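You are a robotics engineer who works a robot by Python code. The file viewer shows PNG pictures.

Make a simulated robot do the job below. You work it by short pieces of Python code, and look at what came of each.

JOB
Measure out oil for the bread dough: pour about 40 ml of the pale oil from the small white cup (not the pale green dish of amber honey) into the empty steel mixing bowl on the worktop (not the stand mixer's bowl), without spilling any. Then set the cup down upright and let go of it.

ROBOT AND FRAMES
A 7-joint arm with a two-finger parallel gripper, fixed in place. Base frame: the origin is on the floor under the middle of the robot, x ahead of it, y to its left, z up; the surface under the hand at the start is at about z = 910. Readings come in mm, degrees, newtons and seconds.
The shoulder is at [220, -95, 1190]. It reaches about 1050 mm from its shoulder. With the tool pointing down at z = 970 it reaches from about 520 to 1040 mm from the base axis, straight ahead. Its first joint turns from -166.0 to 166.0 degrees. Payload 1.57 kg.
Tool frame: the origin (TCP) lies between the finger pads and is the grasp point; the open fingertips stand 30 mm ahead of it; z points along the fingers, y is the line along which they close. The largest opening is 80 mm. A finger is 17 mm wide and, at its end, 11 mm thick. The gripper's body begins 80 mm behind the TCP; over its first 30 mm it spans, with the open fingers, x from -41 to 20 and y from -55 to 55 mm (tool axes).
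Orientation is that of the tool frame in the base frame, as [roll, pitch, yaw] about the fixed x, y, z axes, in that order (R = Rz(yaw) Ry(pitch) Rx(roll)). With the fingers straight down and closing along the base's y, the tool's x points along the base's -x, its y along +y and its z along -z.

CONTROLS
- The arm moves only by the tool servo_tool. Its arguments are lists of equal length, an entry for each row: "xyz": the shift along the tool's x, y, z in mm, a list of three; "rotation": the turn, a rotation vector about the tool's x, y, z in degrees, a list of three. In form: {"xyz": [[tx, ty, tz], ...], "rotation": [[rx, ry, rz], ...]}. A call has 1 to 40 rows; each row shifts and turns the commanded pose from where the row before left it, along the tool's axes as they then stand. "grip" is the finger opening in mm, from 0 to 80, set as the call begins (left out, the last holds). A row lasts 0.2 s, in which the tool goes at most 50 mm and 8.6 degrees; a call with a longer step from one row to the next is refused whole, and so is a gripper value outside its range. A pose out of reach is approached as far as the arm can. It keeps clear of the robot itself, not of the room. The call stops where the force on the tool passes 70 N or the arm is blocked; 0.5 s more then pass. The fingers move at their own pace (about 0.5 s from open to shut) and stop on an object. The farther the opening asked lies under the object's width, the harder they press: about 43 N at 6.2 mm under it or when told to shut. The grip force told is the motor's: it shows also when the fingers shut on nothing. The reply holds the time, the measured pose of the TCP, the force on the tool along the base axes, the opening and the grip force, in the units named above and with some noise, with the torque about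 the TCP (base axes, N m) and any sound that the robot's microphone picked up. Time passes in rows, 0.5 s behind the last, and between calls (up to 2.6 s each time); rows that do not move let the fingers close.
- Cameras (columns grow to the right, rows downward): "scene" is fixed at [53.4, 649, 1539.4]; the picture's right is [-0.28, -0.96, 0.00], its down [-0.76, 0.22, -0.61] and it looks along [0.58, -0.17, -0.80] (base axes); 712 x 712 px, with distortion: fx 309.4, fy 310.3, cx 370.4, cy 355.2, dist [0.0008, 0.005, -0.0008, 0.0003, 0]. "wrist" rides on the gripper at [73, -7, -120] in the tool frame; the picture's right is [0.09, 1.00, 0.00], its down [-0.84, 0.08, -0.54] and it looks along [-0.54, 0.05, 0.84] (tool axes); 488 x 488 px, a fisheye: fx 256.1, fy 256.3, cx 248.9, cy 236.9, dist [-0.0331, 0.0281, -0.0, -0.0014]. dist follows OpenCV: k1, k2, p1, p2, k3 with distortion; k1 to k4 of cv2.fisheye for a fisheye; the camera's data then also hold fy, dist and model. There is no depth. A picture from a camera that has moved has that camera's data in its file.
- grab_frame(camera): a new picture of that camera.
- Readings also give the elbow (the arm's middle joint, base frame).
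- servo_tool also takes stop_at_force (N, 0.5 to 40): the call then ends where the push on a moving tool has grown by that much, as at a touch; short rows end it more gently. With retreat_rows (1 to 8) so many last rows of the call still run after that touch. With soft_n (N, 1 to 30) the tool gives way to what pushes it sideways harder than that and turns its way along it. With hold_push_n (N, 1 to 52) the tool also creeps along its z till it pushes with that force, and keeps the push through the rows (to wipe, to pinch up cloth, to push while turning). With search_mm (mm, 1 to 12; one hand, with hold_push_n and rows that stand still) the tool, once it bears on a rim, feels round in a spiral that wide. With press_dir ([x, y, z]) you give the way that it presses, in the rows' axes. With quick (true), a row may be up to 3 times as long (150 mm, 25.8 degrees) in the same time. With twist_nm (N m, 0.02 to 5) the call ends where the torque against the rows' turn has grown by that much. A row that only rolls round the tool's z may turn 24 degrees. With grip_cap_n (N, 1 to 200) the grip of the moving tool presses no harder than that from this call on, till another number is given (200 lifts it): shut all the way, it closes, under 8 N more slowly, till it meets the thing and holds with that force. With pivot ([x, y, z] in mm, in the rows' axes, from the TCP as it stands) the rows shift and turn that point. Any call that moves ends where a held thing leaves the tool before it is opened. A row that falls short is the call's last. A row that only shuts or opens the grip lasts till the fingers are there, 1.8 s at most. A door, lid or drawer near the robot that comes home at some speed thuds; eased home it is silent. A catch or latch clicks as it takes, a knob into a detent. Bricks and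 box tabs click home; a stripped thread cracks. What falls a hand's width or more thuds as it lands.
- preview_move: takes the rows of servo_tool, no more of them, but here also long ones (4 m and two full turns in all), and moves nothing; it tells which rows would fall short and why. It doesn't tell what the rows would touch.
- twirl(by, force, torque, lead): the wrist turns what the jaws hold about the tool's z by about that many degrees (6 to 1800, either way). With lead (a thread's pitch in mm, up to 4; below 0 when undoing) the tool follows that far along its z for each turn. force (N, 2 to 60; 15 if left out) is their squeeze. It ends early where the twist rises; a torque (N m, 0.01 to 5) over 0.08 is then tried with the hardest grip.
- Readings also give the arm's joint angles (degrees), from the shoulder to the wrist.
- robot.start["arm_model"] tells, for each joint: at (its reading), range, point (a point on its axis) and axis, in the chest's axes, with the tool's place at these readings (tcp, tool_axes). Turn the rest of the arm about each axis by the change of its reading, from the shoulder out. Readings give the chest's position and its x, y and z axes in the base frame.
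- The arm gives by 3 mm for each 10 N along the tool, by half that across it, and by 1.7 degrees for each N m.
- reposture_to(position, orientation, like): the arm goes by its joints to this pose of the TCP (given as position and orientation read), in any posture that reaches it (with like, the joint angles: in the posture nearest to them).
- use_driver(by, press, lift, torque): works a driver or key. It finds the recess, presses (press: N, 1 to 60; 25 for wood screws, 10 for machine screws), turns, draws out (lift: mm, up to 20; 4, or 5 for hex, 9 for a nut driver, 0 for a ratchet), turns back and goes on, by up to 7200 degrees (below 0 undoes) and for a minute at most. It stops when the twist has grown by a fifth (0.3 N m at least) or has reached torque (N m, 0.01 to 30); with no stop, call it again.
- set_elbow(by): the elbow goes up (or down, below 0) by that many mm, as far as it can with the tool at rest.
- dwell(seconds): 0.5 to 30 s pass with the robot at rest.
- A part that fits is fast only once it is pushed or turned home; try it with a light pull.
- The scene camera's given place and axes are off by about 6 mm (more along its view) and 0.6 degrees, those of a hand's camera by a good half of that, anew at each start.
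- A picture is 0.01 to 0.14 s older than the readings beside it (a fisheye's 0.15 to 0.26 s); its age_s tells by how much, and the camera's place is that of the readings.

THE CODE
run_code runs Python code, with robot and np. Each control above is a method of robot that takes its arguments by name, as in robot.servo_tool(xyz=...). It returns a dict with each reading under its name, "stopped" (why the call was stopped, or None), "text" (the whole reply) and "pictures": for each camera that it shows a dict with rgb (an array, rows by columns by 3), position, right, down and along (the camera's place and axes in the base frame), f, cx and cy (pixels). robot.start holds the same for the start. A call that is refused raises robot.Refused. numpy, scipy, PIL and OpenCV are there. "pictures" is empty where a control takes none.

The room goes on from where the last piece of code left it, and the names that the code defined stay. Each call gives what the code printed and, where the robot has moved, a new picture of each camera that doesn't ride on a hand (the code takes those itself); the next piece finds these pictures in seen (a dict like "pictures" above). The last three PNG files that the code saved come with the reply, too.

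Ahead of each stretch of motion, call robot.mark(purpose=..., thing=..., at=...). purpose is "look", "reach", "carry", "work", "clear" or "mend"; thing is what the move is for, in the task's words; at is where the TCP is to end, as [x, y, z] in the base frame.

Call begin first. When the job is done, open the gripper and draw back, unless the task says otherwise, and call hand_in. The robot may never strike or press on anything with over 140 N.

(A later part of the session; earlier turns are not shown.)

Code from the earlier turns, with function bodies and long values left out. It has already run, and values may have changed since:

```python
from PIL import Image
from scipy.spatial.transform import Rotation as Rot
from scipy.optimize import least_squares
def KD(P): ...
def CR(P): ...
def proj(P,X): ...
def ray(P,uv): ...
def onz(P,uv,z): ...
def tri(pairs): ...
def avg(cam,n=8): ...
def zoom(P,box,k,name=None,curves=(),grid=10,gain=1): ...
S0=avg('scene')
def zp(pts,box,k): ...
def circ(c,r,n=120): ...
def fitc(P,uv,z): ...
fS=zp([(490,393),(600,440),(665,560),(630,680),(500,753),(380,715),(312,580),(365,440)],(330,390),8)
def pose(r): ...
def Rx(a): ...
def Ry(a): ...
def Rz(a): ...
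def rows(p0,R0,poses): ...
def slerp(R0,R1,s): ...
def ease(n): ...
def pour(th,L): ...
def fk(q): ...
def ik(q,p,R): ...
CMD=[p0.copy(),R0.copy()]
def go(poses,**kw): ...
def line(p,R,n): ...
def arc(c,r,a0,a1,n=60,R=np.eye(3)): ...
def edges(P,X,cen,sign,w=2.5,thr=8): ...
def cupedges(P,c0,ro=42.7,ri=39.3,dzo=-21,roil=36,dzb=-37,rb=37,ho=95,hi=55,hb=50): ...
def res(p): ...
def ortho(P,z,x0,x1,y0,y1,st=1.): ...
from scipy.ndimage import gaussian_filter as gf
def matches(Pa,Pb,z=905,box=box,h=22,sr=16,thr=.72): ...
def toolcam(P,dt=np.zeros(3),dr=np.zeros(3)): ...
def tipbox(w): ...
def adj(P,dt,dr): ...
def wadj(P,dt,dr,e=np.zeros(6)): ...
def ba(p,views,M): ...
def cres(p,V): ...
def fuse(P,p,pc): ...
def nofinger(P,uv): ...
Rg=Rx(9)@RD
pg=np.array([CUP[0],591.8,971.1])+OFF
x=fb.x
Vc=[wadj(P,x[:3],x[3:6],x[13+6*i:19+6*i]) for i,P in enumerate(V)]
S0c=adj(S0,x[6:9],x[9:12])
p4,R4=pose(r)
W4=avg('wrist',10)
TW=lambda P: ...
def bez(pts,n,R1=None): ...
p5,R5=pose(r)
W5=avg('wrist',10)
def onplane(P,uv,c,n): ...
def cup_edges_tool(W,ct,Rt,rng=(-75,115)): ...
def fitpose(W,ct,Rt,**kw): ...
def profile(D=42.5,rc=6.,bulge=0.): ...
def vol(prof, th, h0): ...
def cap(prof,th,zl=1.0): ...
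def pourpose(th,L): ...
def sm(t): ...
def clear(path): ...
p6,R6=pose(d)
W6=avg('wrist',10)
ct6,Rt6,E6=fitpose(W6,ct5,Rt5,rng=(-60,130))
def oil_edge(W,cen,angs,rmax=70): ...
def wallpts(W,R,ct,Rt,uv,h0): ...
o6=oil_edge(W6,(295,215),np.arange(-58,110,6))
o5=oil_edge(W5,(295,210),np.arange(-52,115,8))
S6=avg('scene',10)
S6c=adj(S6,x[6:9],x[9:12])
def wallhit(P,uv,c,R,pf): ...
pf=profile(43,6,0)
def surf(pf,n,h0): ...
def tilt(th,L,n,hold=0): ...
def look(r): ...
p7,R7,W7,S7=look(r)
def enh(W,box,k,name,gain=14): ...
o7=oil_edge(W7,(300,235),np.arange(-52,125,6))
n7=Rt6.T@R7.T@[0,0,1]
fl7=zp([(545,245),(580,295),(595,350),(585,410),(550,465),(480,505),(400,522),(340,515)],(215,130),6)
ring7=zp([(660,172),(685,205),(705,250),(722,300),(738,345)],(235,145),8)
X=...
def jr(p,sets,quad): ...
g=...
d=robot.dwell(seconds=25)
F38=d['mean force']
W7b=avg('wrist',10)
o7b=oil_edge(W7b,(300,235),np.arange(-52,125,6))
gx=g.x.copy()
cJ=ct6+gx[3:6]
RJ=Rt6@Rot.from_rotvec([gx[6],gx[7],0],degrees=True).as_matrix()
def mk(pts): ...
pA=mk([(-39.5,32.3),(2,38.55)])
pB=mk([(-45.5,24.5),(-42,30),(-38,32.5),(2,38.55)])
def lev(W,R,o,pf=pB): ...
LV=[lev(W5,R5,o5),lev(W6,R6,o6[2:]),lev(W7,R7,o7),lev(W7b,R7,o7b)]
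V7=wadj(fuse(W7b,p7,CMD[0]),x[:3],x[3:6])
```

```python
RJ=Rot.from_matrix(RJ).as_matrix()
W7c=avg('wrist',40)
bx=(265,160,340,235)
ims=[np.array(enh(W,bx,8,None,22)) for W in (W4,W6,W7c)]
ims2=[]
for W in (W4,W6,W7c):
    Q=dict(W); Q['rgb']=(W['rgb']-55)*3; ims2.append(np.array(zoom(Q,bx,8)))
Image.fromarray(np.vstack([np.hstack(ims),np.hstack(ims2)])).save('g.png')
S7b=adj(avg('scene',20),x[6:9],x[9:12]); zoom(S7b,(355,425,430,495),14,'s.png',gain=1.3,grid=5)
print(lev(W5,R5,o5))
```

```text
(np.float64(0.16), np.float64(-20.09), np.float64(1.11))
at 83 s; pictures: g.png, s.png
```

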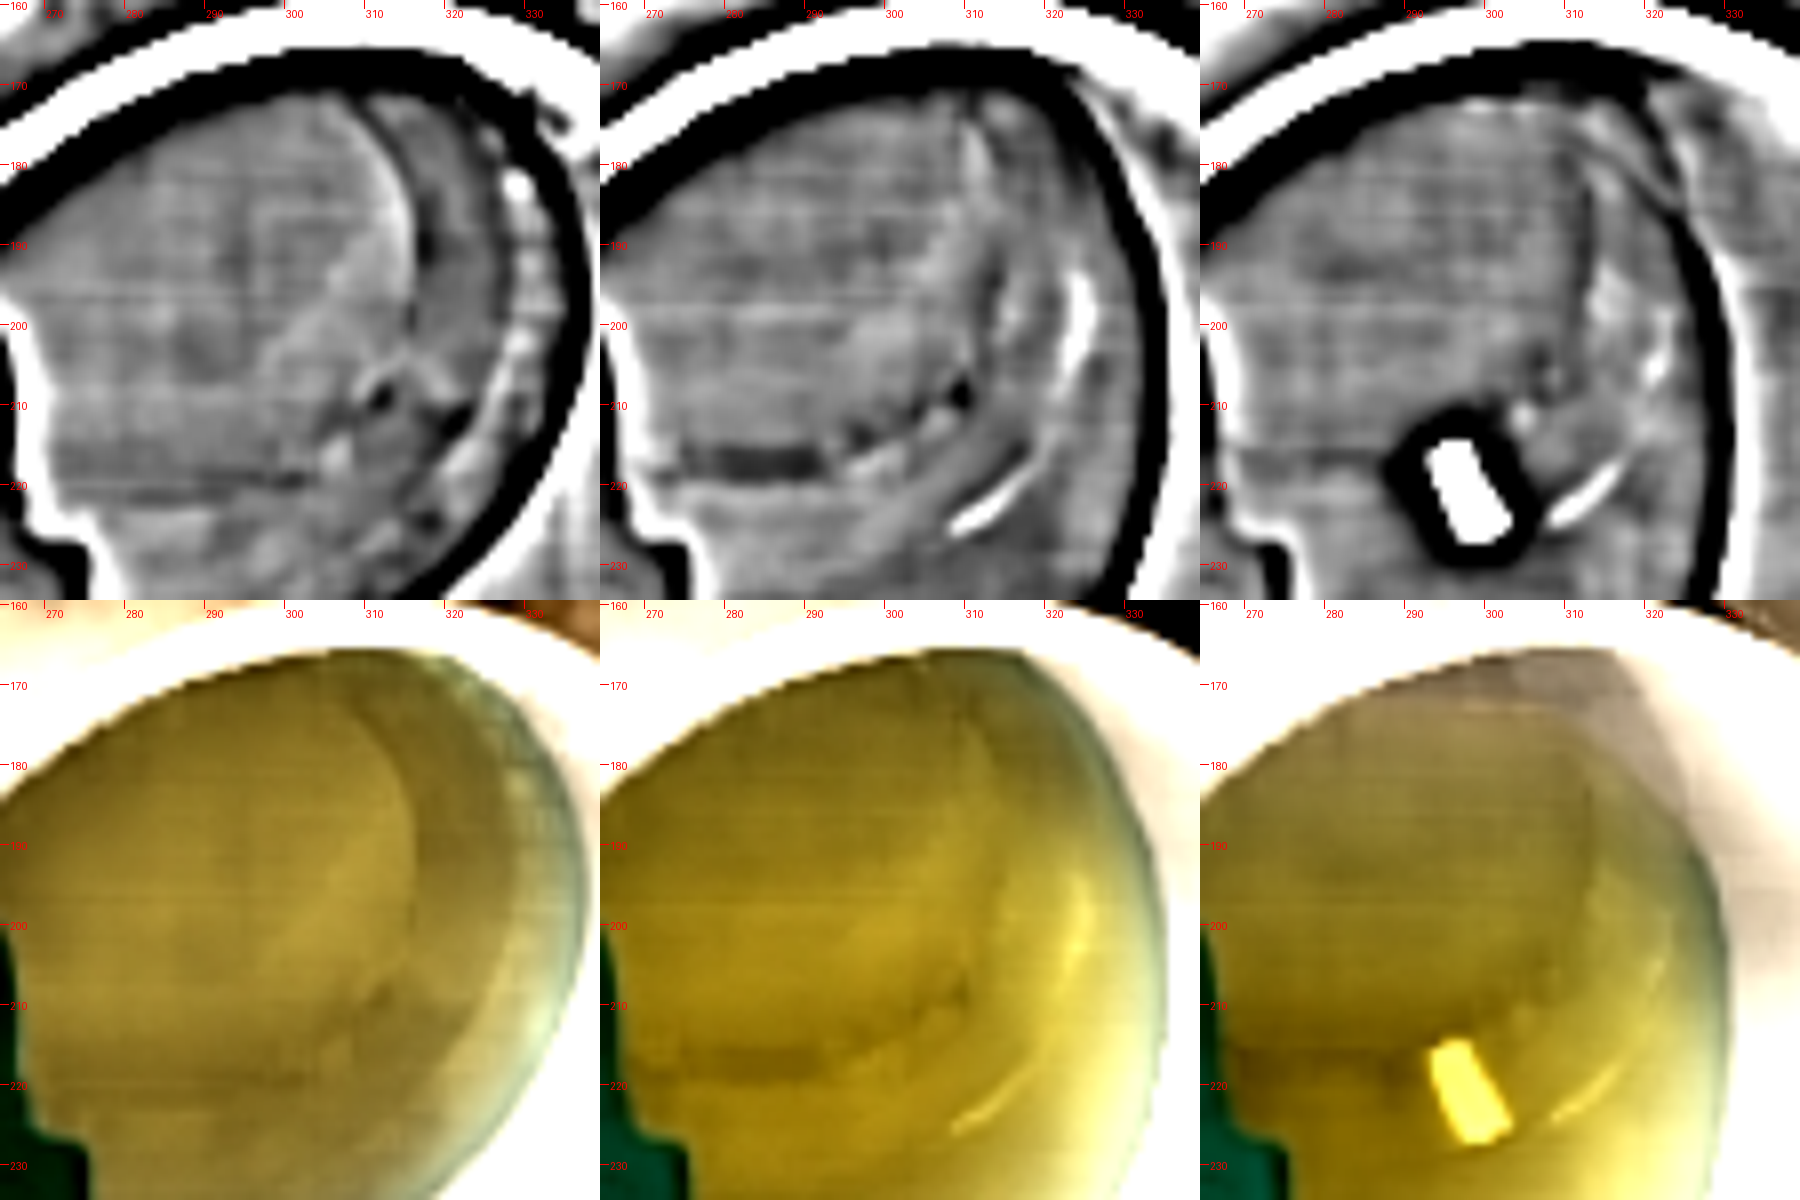

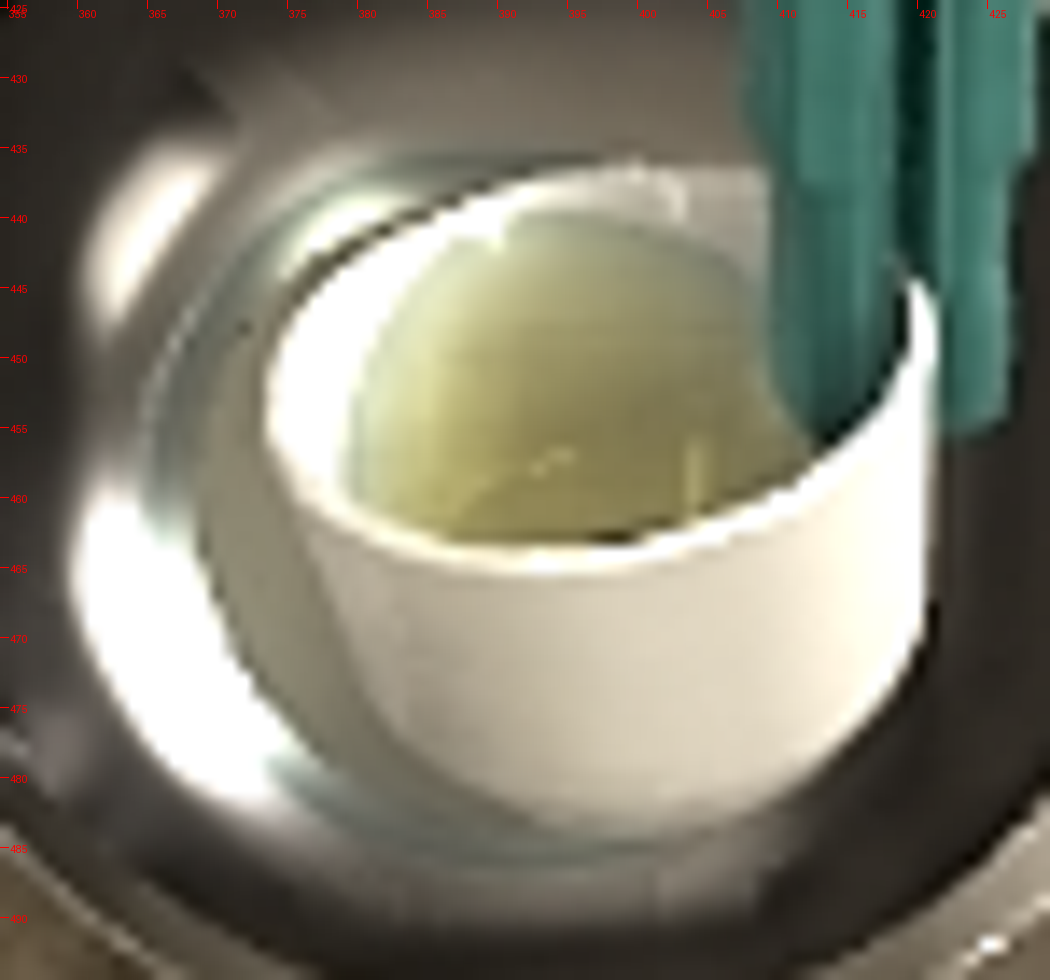

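```python
sh=zp([(1400-1200,700-600),(1460-1200,703-600),(1520-1200,708-600),(1565-1200,720-600),(1610-1200,748-600),(1650-1200,785-600),(1685-1200,820-600),(1708-1200,860-600)],bx,8)
print(np.round(wallpts(W7c,R7,cJ,RJ,sh,-30.9),1).T)
def refr(W,R,uv,h0,D,n_=1.4):
    P=TW(W); d=ray(P,uv)@RJ; o=(P['position']-cJ)@RJ; n=RJ.T@R.T@[0,0,1]
    t=((np.array([0,0,h0])-o)@n)/(d@n); X=o+t[:,None]*d; c=-(d@n); e=1/n_; d2=e*d+(e*c-np.sqrt(1-e*e*(1-c*c)))[:,None]*n
    Y=X+((-D-X[:,2])/d2[:,2])[:,None]*d2; return np.round(np.hypot(Y[:,0],Y[:,1]),1)
f4=zp([(345,105),(385,150),(412,210),(417,270),(408,330),(300,470),(200,495)],bx,8)
f7=zp([(385,170),(398,230),(392,290),(375,350),(150,465),(80,462)],bx,8)
for D in (42,45,48,51): print(D,refr(W4,R4,f4,-21,D),refr(W7c,R7,f7,-30.9,D))
poolS=zp([(520,150),(370,168),(250,240),(175,335),(143,420),(145,510),(268,775),(400,848),(520,868)],(355,425),14)
poolW=zp([(1022,180),(1005,260),(940,370),(850,460),(760,510),(240,515),(175,485)],(225,255),12)
flW=zp([(950,178),(915,245),(850,325),(745,410),(240,425),(180,385)],(225,255),12)
print(fitc(S0c,fS,907),fitc(S7b,poolS,910),fitc(V7,flW,907),fitc(V7,poolW,910))
```

```text
[[179.  159.6 143.8 133.7 123.7 114.6 107.5 101.1]
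 [ 17.3  18.6  21.6  24.2  26.7  28.9  31.4  32.8]
 [-44.6 -44.7 -44.6 -44.1 -42.5 -40.4 -38.3 -35.8]]
42 [23.8 23.3 22.9 22.4 22.3 22.3 20.9] [23.1 22.6 22.2 22.9 22.7 24. ]
45 [23.7 23.5 23.4 23.2 23.4 23.7 22.1] [23.3 23.3 23.4 24.5 24.6 25.5]
48 [23.6 23.7 23.9 24.1 24.5 25.1 23.4] [23.6 24.1 24.7 26.2 26.5 27.1]
51 [23.5 23.9 24.6 25.  25.6 26.5 24.7] [24.  25.1 26.1 28.  28.4 28.8]
(array([238.2, 550.7,  45.4]), np.float64(0.48)) (array([238.9, 551.4,  52. ]), np.float64(0.35)) (array([234.7, 550.5,  46.2]), np.float64(0.07)) (array([240.5, 551.8,  48.9]), np.float64(0.52))
at 83 s; pictures: none, as the robot has not moved
```

```python
pC=mk([(-44.7,23.5),(-42.5,26.7),(-40.4,29.1),(-38.3,31.2),(-35.8,32.6),(-20.6,35.15),(2,38.55)])
LV=[lev(W5,R5,o5,pC),lev(W6,R6,o6[2:],pC),lev(W7,R7,o7,pC),lev(W7b,R7,o7b,pC)]
vs=[vol(pC,max(t,.5),h) for t,h,_ in LV]; zl=LV[3][1]+38.5*np.tan(np.radians(LV[3][0]))
print(np.round(vs,1),vol(pC,.5,-20.6),zl,[(t,round(float(vol(pC,t+.4,zl-38.5*np.tan(np.radians(t+.4)))),1)) for t in range(41,49)])
def light(P,uv,z):
    X=onz(P,uv,z)[0]; dd=ray(P,uv)[0]*[1,1,-1]; return X,dd
for P,uv,z in ((V7,(298,221),985),(S0c,(197.5,408),950),(Vc[0],(411.5,208.5),935),(S6c,(393.5,455.7),986)):
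    X,dd=light(P,uv,z); print('light dir',np.round(dd,3),[np.round(X+dd*(h-X[2])/dd[2]) for h in (2300,2600)])
BC=np.array([238.5,551])
for nm,P,uv in (('S a',S0c,(366,472)),('S b',S0c,(380,439)),('W0',Vc[0],(421.5,65)),('W7',V7,(303,276))):
    X=onz(P,uv,910)[0]; dd=ray(P,uv)[0]; u=(BC-X[:2])/np.linalg.norm(BC-X[:2]); print(nm,'r',round(np.linalg.norm(BC-X[:2]),1))
    for sl in (12,16,20,24,28,32):
        n=np.r_[u*np.sin(np.radians(sl)),np.cos(np.radians(sl))]; o=dd-2*(dd@n)*n; print('   ',sl,np.round(o,2),np.round(X+o*(2450-X[2])/o[2]))
```

```text
[80.4 71.3 53.1 50. ] 78.31462975000274 -0.3862152135972039 [(41, 42.6), (42, 40.3), (43, 38.1), (44, 36.0), (45, 34.0), (46, 32.1), (47, 30.2), (48, 28.4)]
light dir [-0.133  0.366  0.921] [array([  26., 1078., 2300.]), array([ -17., 1197., 2600.])]
light dir [0.523 0.347 0.778] [array([1352., 1515., 2300.]), array([1554., 1649., 2600.])]
light dir [0.287 0.629 0.723] [array([1076., 1842., 2300.]), array([1195., 2103., 2600.])]
light dir [ 0.293 -0.162  0.942] [array([ 629.,  329., 2300.]), array([ 722.,  277., 2600.])]
S a r 55.0
    12 [ 0.34 -0.44  0.83] [ 863. -218. 2450.]
    16 [ 0.36 -0.55  0.75] [ 968. -526. 2450.]
    20 [ 0.38 -0.65  0.66] [1111. -910. 2450.]
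    24 [ 0.39 -0.73  0.56] [ 1319. -1427.  2450.]
    28 [ 0.41 -0.8   0.44] [ 1648. -2200.  2450.]
    32 [ 0.41 -0.85  0.32] [ 2250. -3555.  2450.]
S b r 47.9
    12 [-0.05 -0.19  0.98] [ 205.  252. 2450.]
    16 [-0.19 -0.21  0.96] [ -12.  214. 2450.]
    20 [-0.32 -0.23  0.92] [-243.  168. 2450.]
    24 [-0.44 -0.25  0.86] [-498.  111. 2450.]
    28 [-0.55 -0.27  0.79] [-795.   36. 2450.]
    32 [-0.66 -0.28  0.7 ] [-1159.   -63.  2450.]
W0 r 51.6
    12 [-0.25  0.19  0.95] [-164.  912. 2450.]
    16 [-0.26  0.06  0.96] [-172.  694. 2450.]
    20 [-0.27 -0.08  0.96] [-188.  479. 2450.]
    24 [-0.28 -0.21  0.94] [-212.  259. 2450.]
    28 [-0.28 -0.34  0.9 ] [-247.   23. 2450.]
    32 [-0.29 -0.46  0.84] [-296. -239. 2450.]
W7 r 45.5
    12 [-0.14  0.04  0.99] [  48.  650. 2450.]
    16 [-0.21 -0.08  0.97] [ -72.  468. 2450.]
    20 [-0.28 -0.19  0.94] [-203.  279. 2450.]
    24 [-0.35 -0.3   0.89] [-350.   73. 2450.]
    28 [-0.42 -0.4   0.82] [-523. -160. 2450.]
    32 [-0.48 -0.49  0.73] [-738. -440. 2450.]
at 83 s; pictures: none, as the robot has not moved
```

```python
r=tilt(46,(249,550,984),12,25)
pf=pC
p8,R8,W8,S8=look(r)
o8=oil_edge(W8,(300,240),np.arange(-40,125,6)); l8=lev(W8,R8,o8,pC); print(l8,'left',vol(pC,l8[0],l8[1]),'poured',vs[1]-vol(pC,l8[0],l8[1]))
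```

```text
time: 90.5
position: [229.9, 507.9, 1022.9]
orientation: [171.1, -45.9, 179.8]
wrist_force: [0.6, 0.7, -2.6]
mean force: [0.01, 0.04, -1.53]
wrist_torque: [-0.07, -0.03, 0.01]
grip_width: 3.1
grip_force: 43.1
joint angles: [-49.1, 50.6, 34.7, 99.7, 17.4, 50.3, 40.3]
elbow: [436.3, 190.1, 1442.3]
joints allow a turn about the tool's z of: [210.0, -270.0]
chest position: [221.8, 0.1, 1189.1]
chest axes: [[1.0, 0.0, -0.0008], [0.0, 1.0, -0.0007], [0.0008, 0.0007, 1.0]]
err [-0.8 -1.  -0.2] [-0.07 -0.1  -0.13]
tilt 46.4 h0 at lip -40.2 model poured 44.7
(np.float64(46.29), np.float64(-40.24), np.float64(0.33)) left 33.21227107378216 poured 38.09724557625597
at 92 s; pictures: scene, w.png, s.png
```

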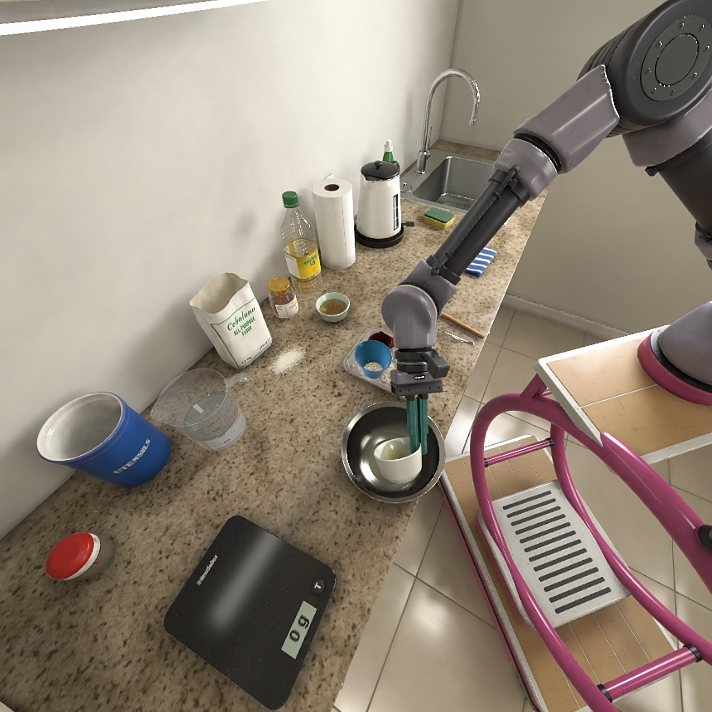

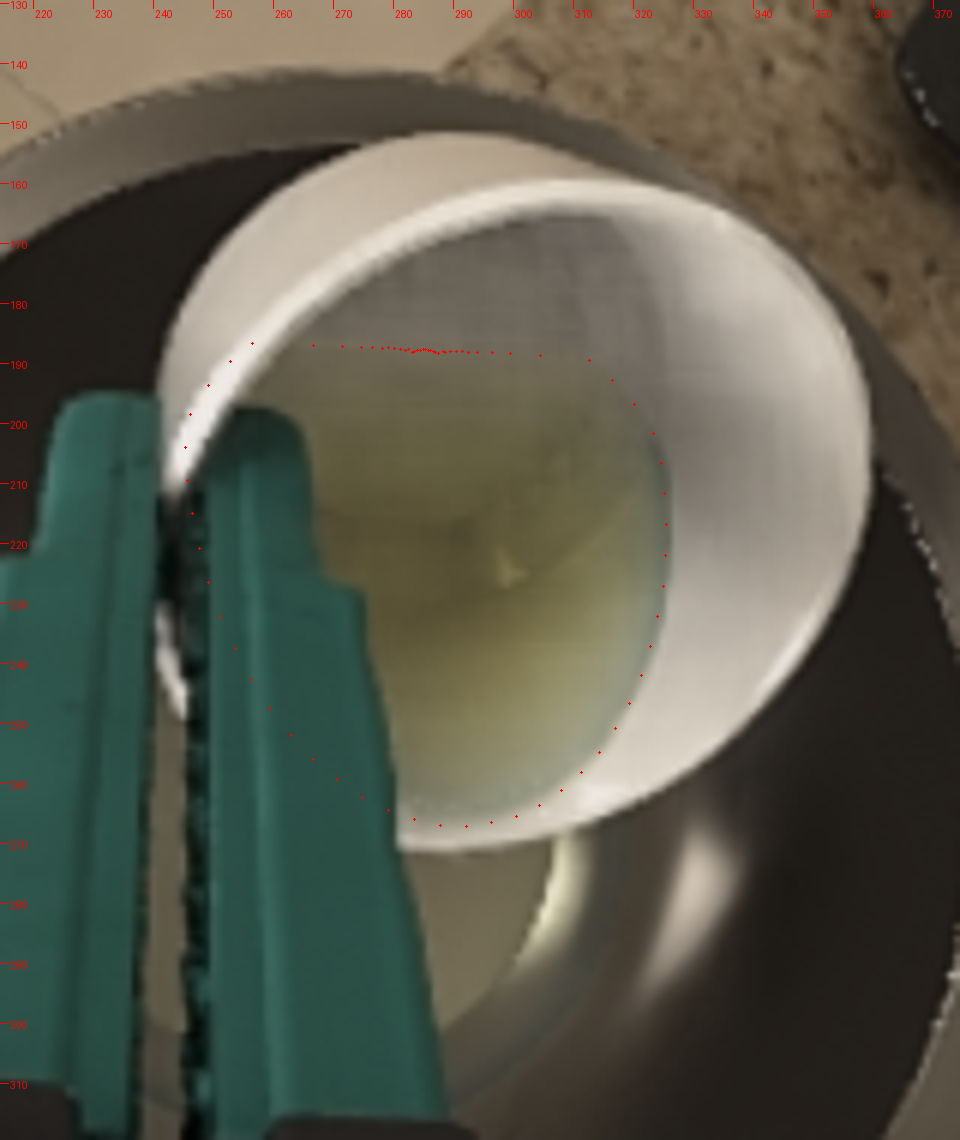

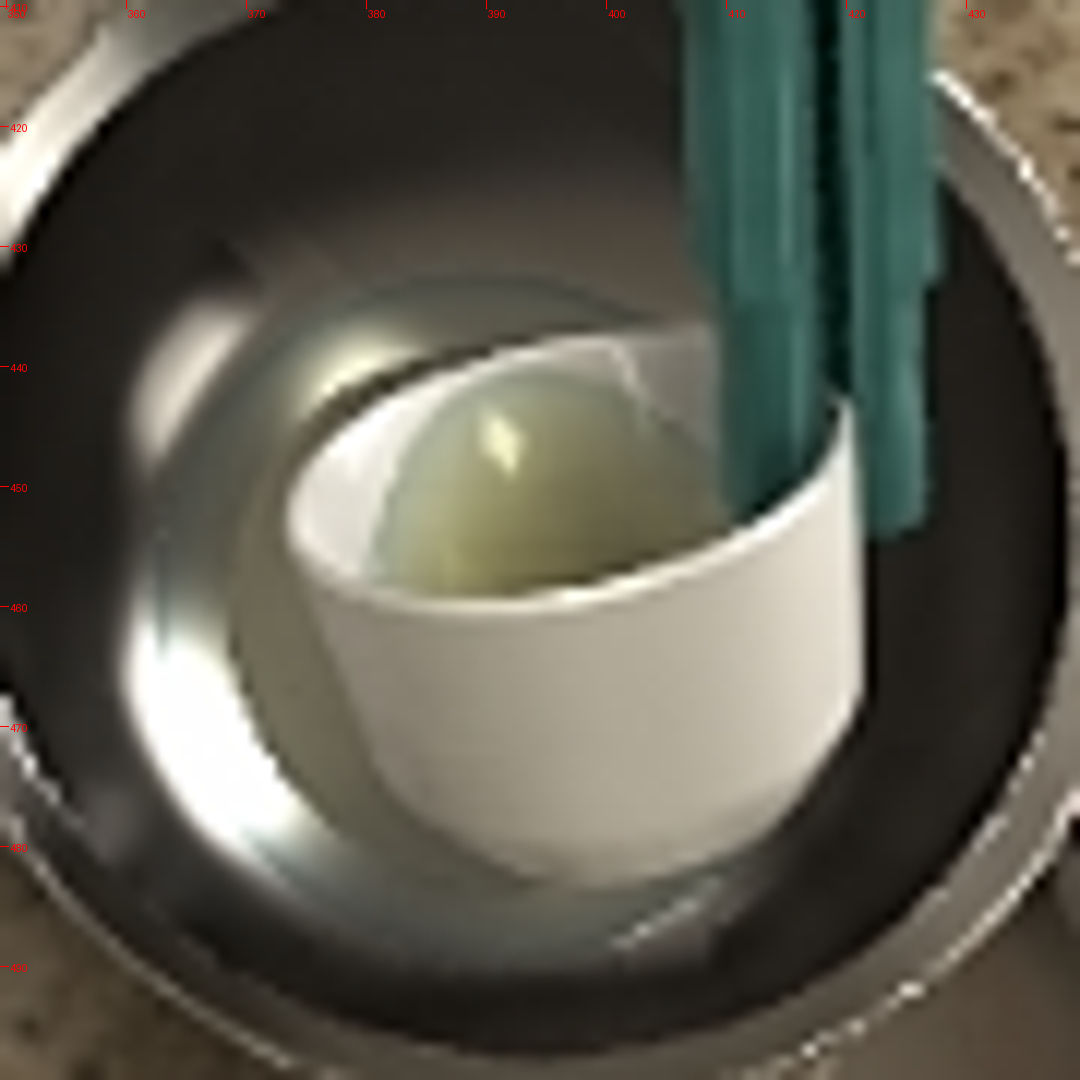

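```python
r=tilt(0,(272,550,1045),16,5)
d=robot.dwell(seconds=20); print(d['mean force'])
p9,R9=pose(d); W9=avg('wrist',20); S9=adj(avg('scene',20),x[6:9],x[9:12])
o9=oil_edge(W9,(292,200),np.arange(-48,120,8)); l9=lev(W9,R9,o9,pC); print(l9,'left',vol(pC,.5,l9[1]),'poured',vs[0]-vol(pC,.5,l9[1]))
for W,R,o in ((W5,R5,o5),(W9,R9,o9)):
    X=wallhit(TW(W),o,cJ,RJ,pC); print(np.round(np.degrees(np.arctan2(X[:,1],X[:,0])))); print(np.round(X[:,2],1))
zoom(W9,(215,130,375,320),6,'w.png',curves=[(o9,'red')]); zoom(S9,(350,410,440,520),10,'s.png',gain=1.3)
```

```text
time: 96.1
position: [230.5, 508.6, 1059.3]
orientation: [171.1, 0.3, -179.9]
wrist_force: [-0.3, -0.9, -1.8]
mean force: [0.35, -0.08, -1.74]
wrist_torque: [-0.04, 0.01, -0.01]
grip_width: 3.1
grip_force: 42.3
joint angles: [-88.7, 33.1, 0.5, 103.1, -11.2, 40.5, 79.1]
elbow: [227.1, 178.5, 1532.5]
joints allow a turn about the tool's z of: [140.0, -290.0]
chest position: [221.5, 0.1, 1189.2]
chest axes: [[1.0, 0.0, -0.0006], [0.0, 1.0, -0.0007], [0.0006, 0.0007, 1.0]]
err [-0.6 -0.3  0.3] [-0.1 -0.3  0.1]
[-0.02, 0.04, -1.51]
(np.float64(0.09), np.float64(-32.07), np.float64(12.84)) left 36.18557396934603 poured 44.190539840733926
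[146. 136. 128. 119. 109. 100.  92.  84.  76.  69.  62.  55.  48.  42.  36.  29.  16.  10.  -4.]
[-23.4 -22.7 -21.9 -21.2 -20.8 -20.7 -20.2 -20.1 -19.7 -19.7 -19.5 -19.4 -19.5 -19.7 -19.5 -19.5 -19.5 -20.  -20.4]
[142. 134. 119. 112. 108. 100.  92.  85.  77.  70.  63.  12.   1.]
[-34.4 -33.  -38.3 -37.  -32.2 -32.1 -32.1 -31.5 -31.5 -31.6 -31.6   2.    2. ]
at 116 s; pictures: scene, w.png, s.png
```

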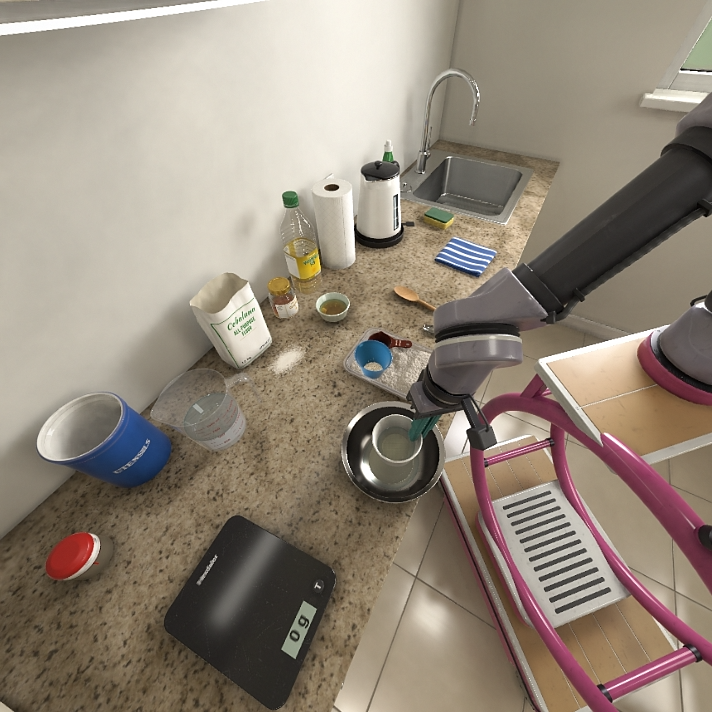

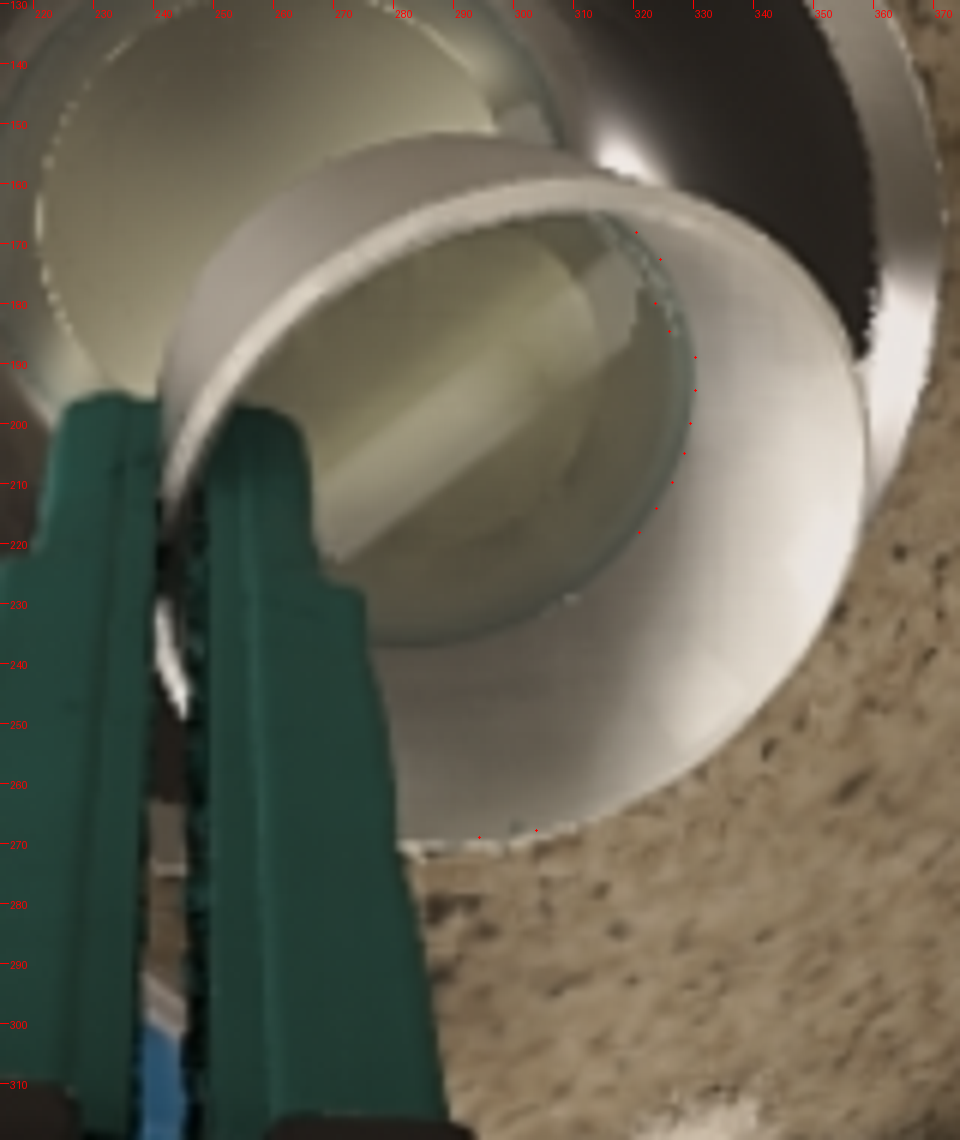

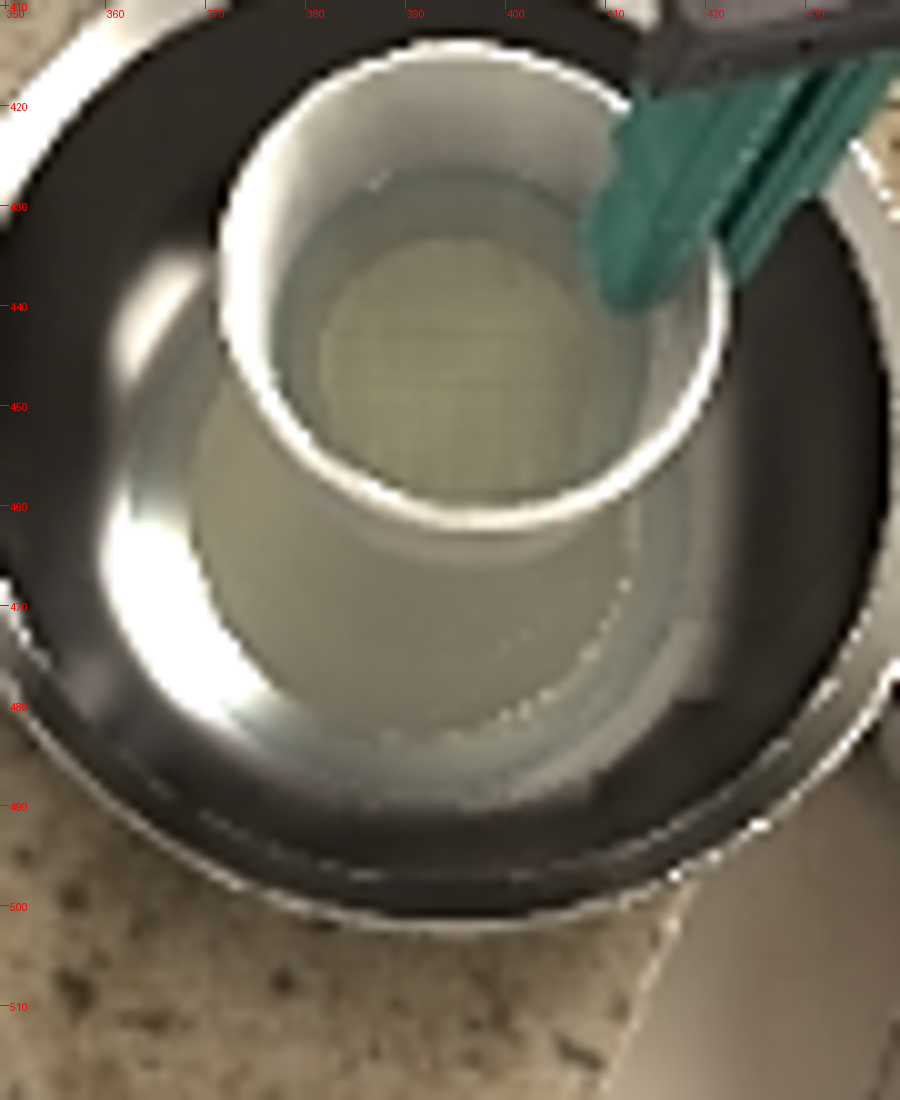

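```python
A=CMD[0].copy(); B=pg+[0,0,7]; path=[]
for i in range(1,25):
    a=sm((i-1)/18); z=A[2]+(1074-A[2])*sm(i/5)+(B[2]-1074)*sm((i-15)/9)
    xy=A[:2]+a*(B-A)[:2]+np.array([0,18])*np.sin(np.pi*a); path.append((np.r_[xy,z],Rg))
cl=clear(path); print(cl); assert cl.min()>15
robot.mark(purpose='carry',thing='small white cup',at=pg.tolist())
r=go(path)
r=go(line(pg-[0,0,.5],Rg,5)+[(pg-[0,0,.5],Rg)]*3,stop_at_force=4)
W10=avg('wrist',4)
Image.fromarray(np.hstack([np.array(zoom(P,(190,110,400,310),4)) for P in (W4,W10)])).save('w.png')
```

```text
[49. 53. 55. 46. 34. 27. 26. 26. 26. 39. 40. 39. 41. 46. 53. 59. 63. 62. 57. 53. 54. 51. 50. 51.]
time: 121.2
position: [538.5, 590.9, 977.6]
orientation: [171.1, 0.2, -179.9]
wrist_force: [0.2, -0.3, -1.4]
wrist_torque: [-0.06, -0.02, 0.0]
grip_width: 3.1
grip_force: 42.9
joint angles: [-62.7, 57.0, 2.6, 68.6, -12.1, 53.9, 48.1]
elbow: [395.9, 245.1, 1394.4]
joints allow a turn about the tool's z of: [170.0, -240.0]
chest position: [221.9, 0.4, 1189.1]
chest axes: [[1.0, 0.0, -0.0009], [0.0, 1.0, -0.001], [0.0009, 0.001, 1.0]]
err [-0.7 -1.4 -0.5] [-0.1 -0.2  0.1]
time: 123.0
position: [539.4, 590.7, 970.6]
orientation: [171.1, 0.2, -179.9]
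wrist_force: [-0.4, -0.5, -1.9]
mean force: [0.11, 0.27, -1.71]
wrist_torque: [-0.06, 0.02, 0.0]
grip_width: 3.1
grip_force: 42.6
joint angles: [-62.6, 57.4, 2.6, 68.8, -12.0, 53.2, 48.3]
elbow: [399.7, 248.9, 1387.2]
joints allow a turn about the tool's z of: [170.0, -240.0]
chest position: [221.9, 0.4, 1189.1]
chest axes: [[1.0, 0.0, -0.0009], [0.0, 1.0, -0.001], [0.0009, 0.001, 1.0]]
err [ 0.2 -1.6 -0. ] [-0.1 -0.2  0.1]
at 123 s; pictures: scene, w.png
```

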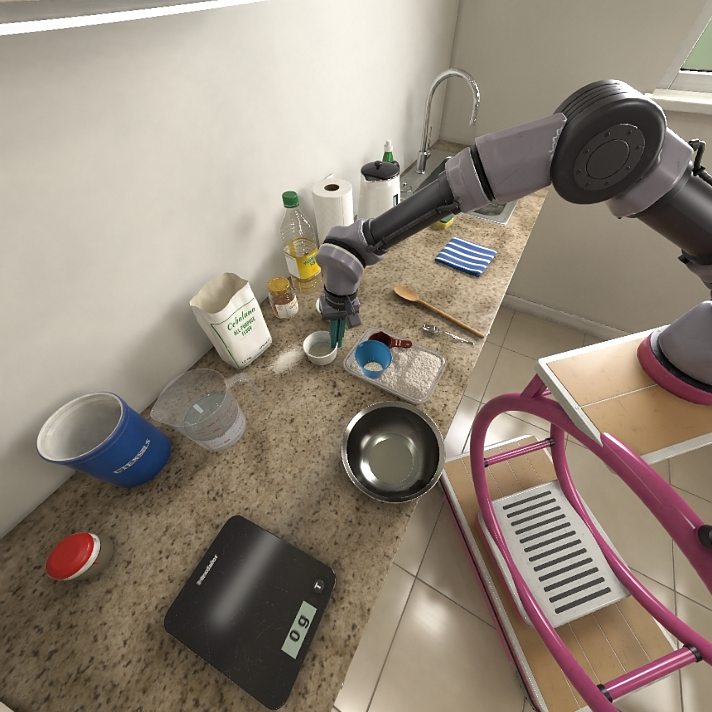

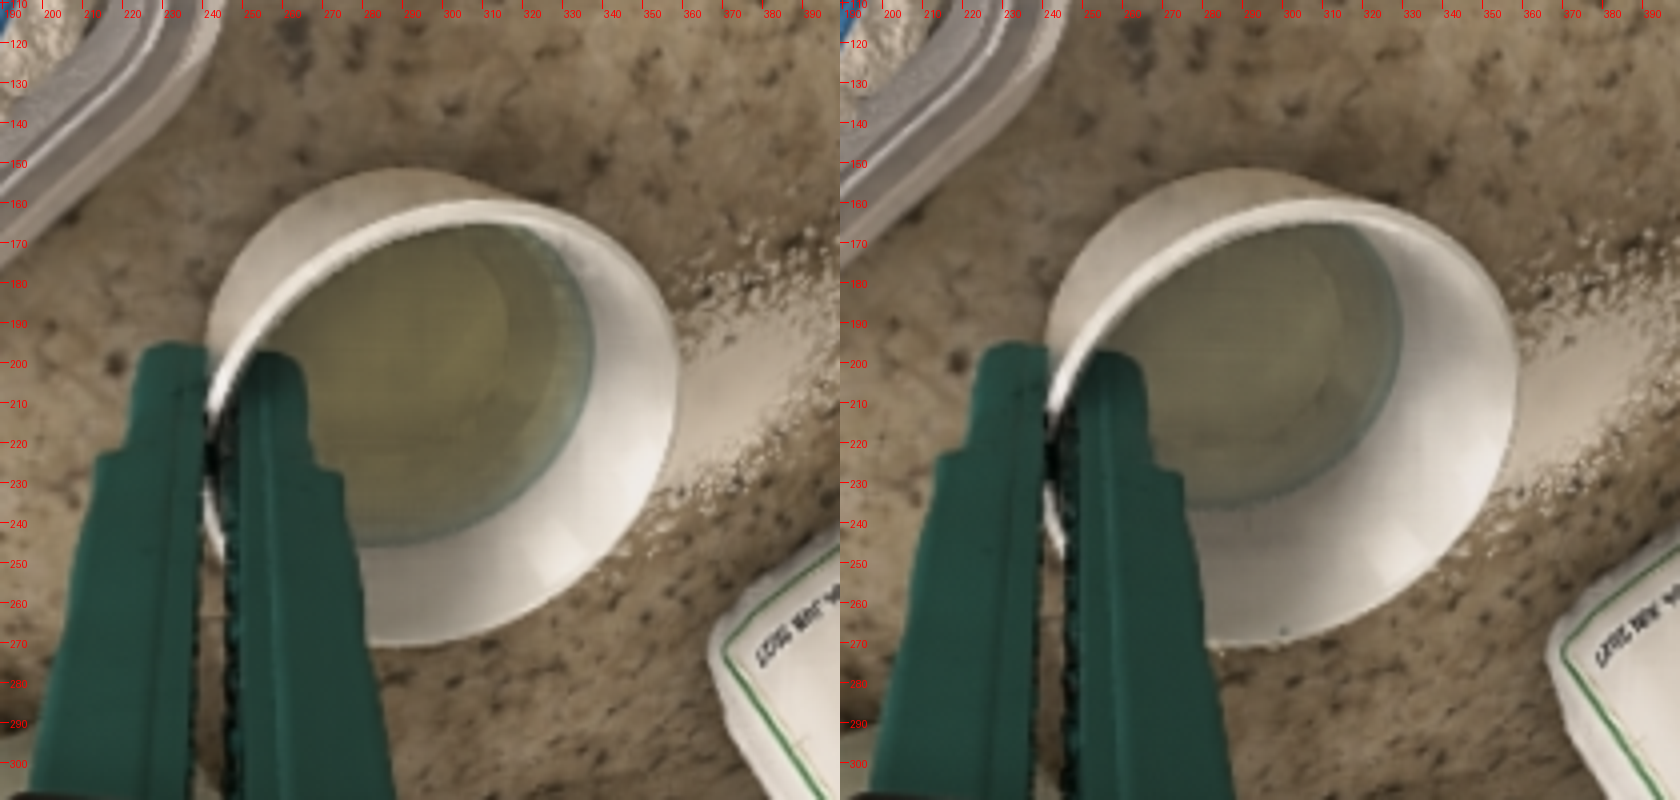

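```python
robot.mark(purpose='carry',thing='small white cup',at=(pg-[0,0,2.5]).tolist())
r=go(line(pg-[0,0,2.5],Rg,3)+[(pg-[0,0,2.5],Rg)]*3,stop_at_force=4); print(r['stopped'])
```

```text
time: 124.3
position: [538.2, 592.3, 970.7]
orientation: [171.1, 0.2, -179.8]
wrist_force: [0.9, -0.6, -0.9]
wrist_torque: [-0.01, -0.02, 0.01]
grip_width: 3.1
grip_force: 42.9
joint angles: [-62.6, 57.6, 2.6, 68.7, -11.9, 53.1, 48.3]
elbow: [397.7, 251.4, 1387.3]
joints allow a turn about the tool's z of: [170.0, -240.0]
chest position: [221.9, 0.3, 1189.1]
chest axes: [[1.0, 0.0, -0.0009], [0.0, 1.0, -0.001], [0.0009, 0.001, 1.0]]
stopped in row 4: the force on the tool changed by as much as was asked; the commanded pose now lies on the row's line, as far along as the tool got
err [-1.   0.   2.1] [-0.1 -0.2  0.2]
stopped in row 4: the force on the tool changed by as much as was asked; the commanded pose now lies on the row's line, as far along as the tool got
at 124 s; pictures: scene
```

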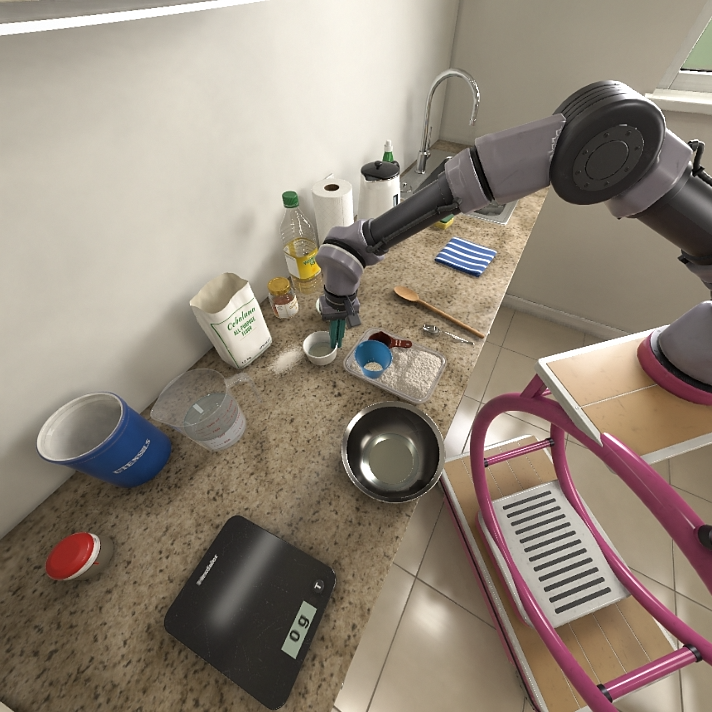

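```python
CMD[0]=pg-[0,0,1.]
end=np.array([520,500,1160.])
robot.mark(purpose='clear',thing='small white cup',at=end.tolist())
r=go([(CMD[0],CMD[1])]*2,grip=30)
assert r['grip_width']>25
r=go(bez([CMD[0]-130*Rg[:,2],end],10))
W11=avg('wrist',6); S11=avg('scene',12)
zoom(W11,(0,0,488,488),2,'w.png',grid=0)
Image.fromarray(np.hstack([np.array(zoom(P,(280,285,460,515),5,grid=0)) for P in (S0,S11)])).save('s2.png')
```

```text
time: 125.2
position: [538.1, 592.5, 970.2]
orientation: [170.8, 0.3, -179.9]
wrist_force: [-0.6, -0.2, -0.9]
mean force: [-0.13, -0.12, -0.22]
wrist_torque: [-0.01, 0.01, -0.02]
grip_width: 30.4
grip_force: 0.0
joint angles: [-62.6, 57.5, 2.7, 68.9, -11.8, 52.7, 48.3]
elbow: [397.7, 251.4, 1387.3]
joints allow a turn about the tool's z of: [170.0, -240.0]
chest position: [221.8, 0.3, 1189.1]
chest axes: [[1.0, 0.0, -0.0009], [0.0, 1.0, -0.0009], [0.0009, 0.0009, 1.0]]
err [-1.1  0.2  0.1] [ 0.2 -0.3  0.1]
time: 127.6
position: [518.5, 497.6, 1159.2]
orientation: [170.8, 0.3, -179.9]
wrist_force: [0.2, 0.6, -0.5]
wrist_torque: [0.01, 0.01, 0.0]
grip_width: 30.4
grip_force: 0.0
joint angles: [-60.1, 33.3, 2.6, 85.3, -13.5, 62.2, 43.5]
elbow: [353.4, 142.3, 1529.7]
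joints allow a turn about the tool's z of: [220.0, -240.0]
chest position: [221.8, -0.1, 1189.1]
chest axes: [[1.0, 0.0, -0.0008], [0.0, 1.0, -0.0006], [0.0008, 0.0006, 1.0]]
err [-1.5 -2.4 -0.8] [ 0.2 -0.3  0.1]
at 128 s; pictures: scene, w.png, s2.png
```

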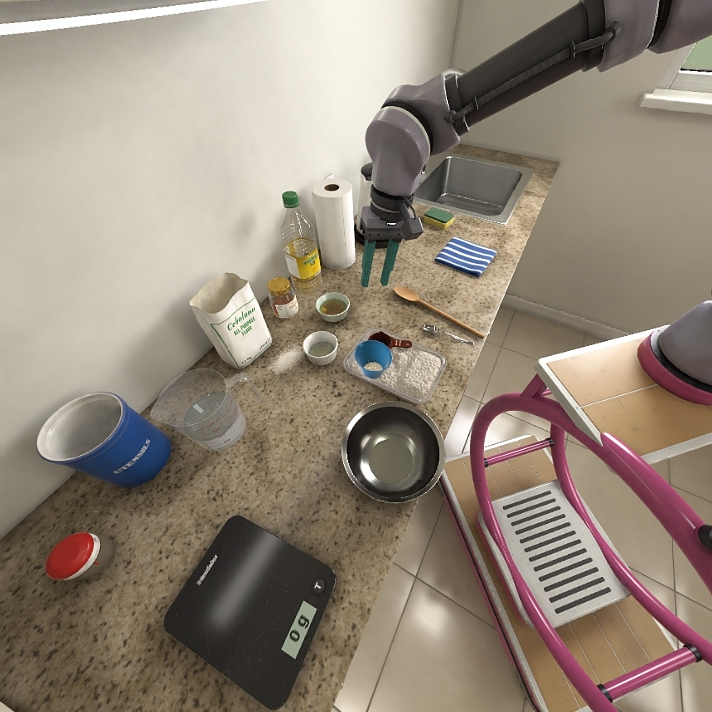

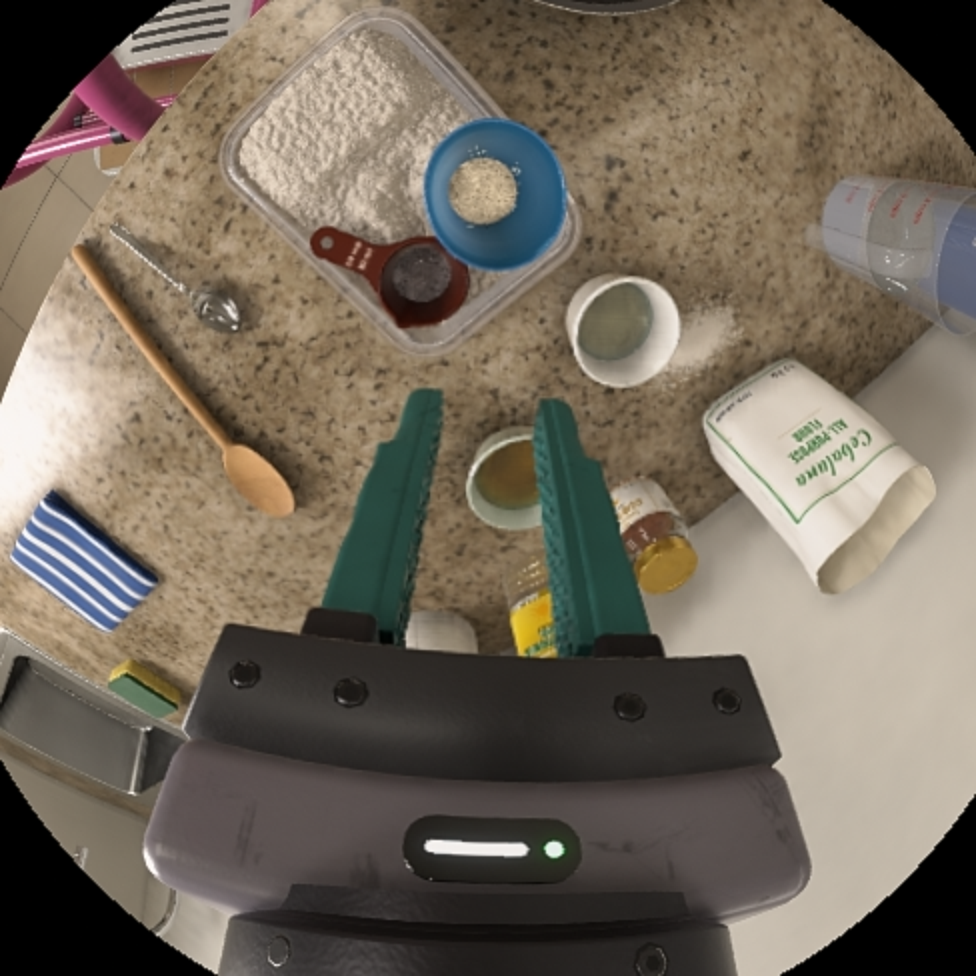

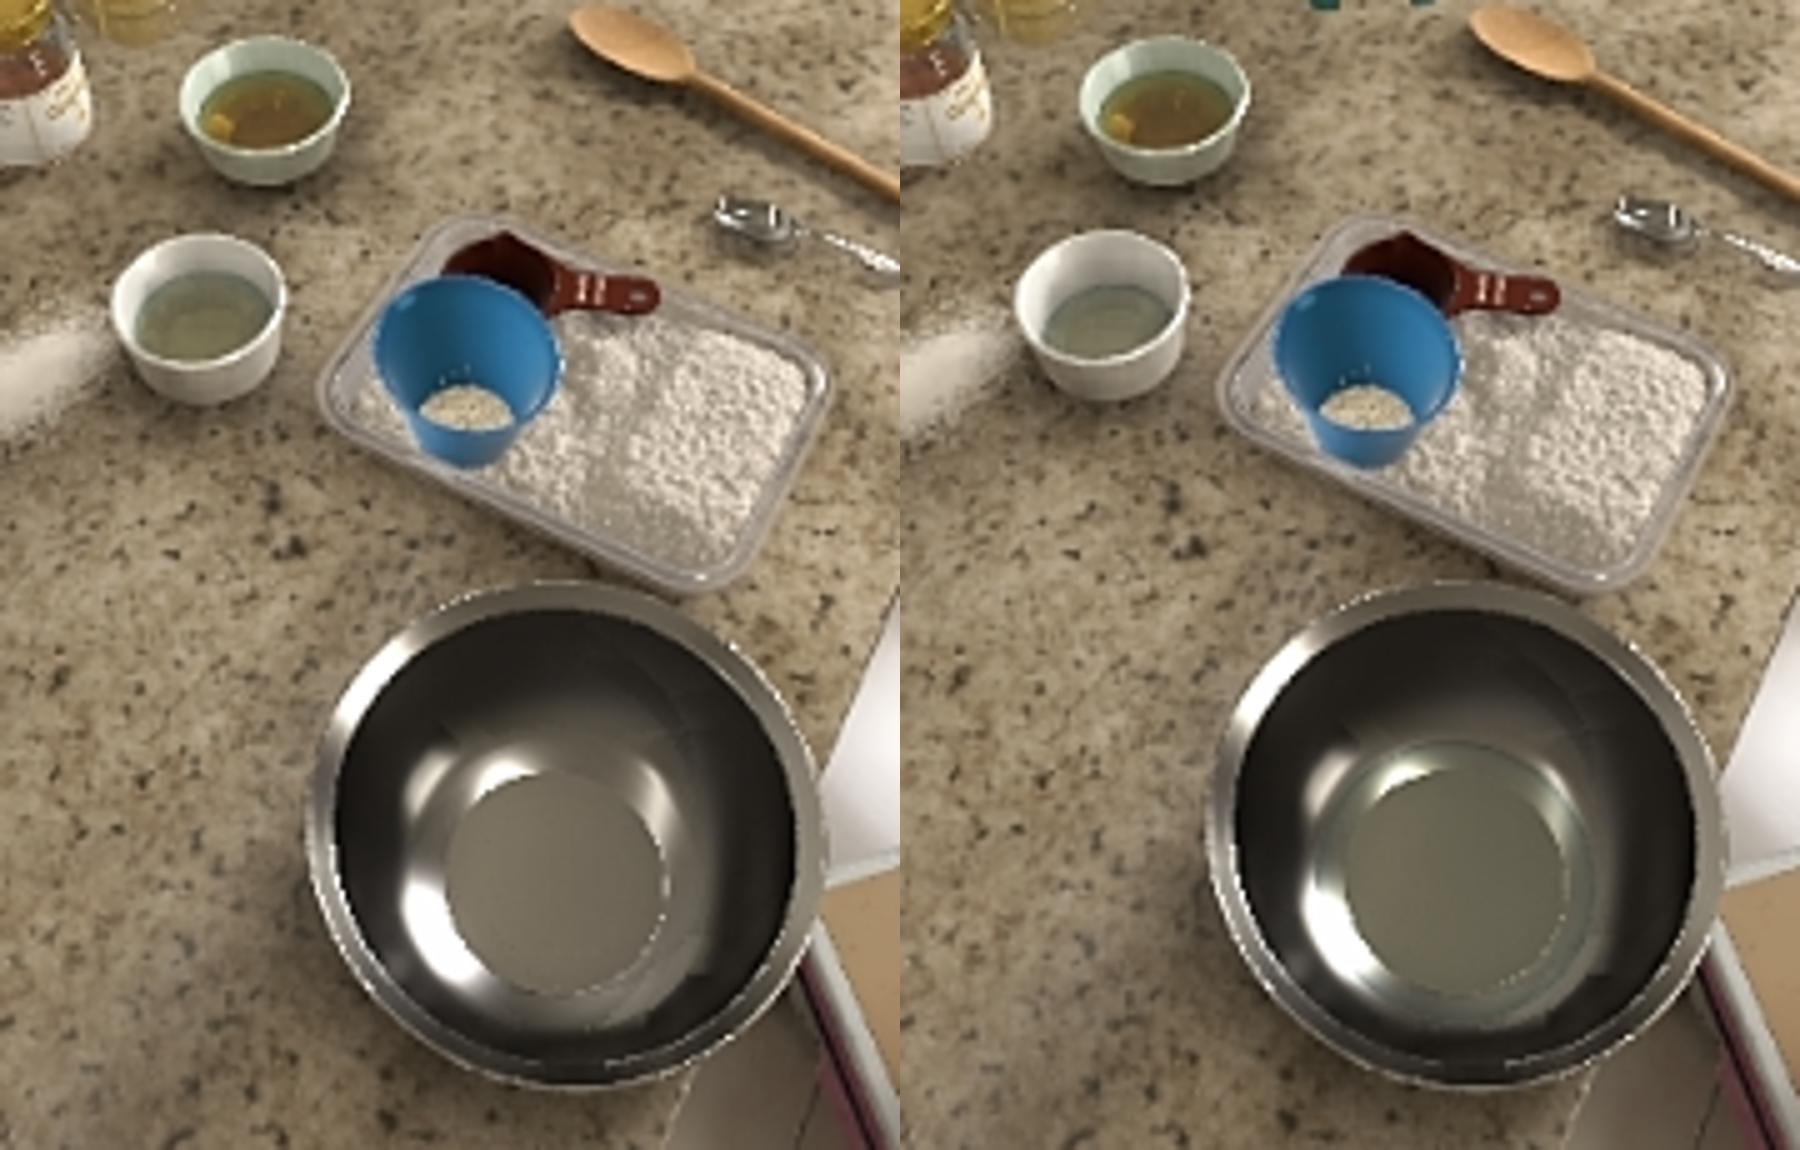

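Request:
hand_in()

```text
Handed in.
```

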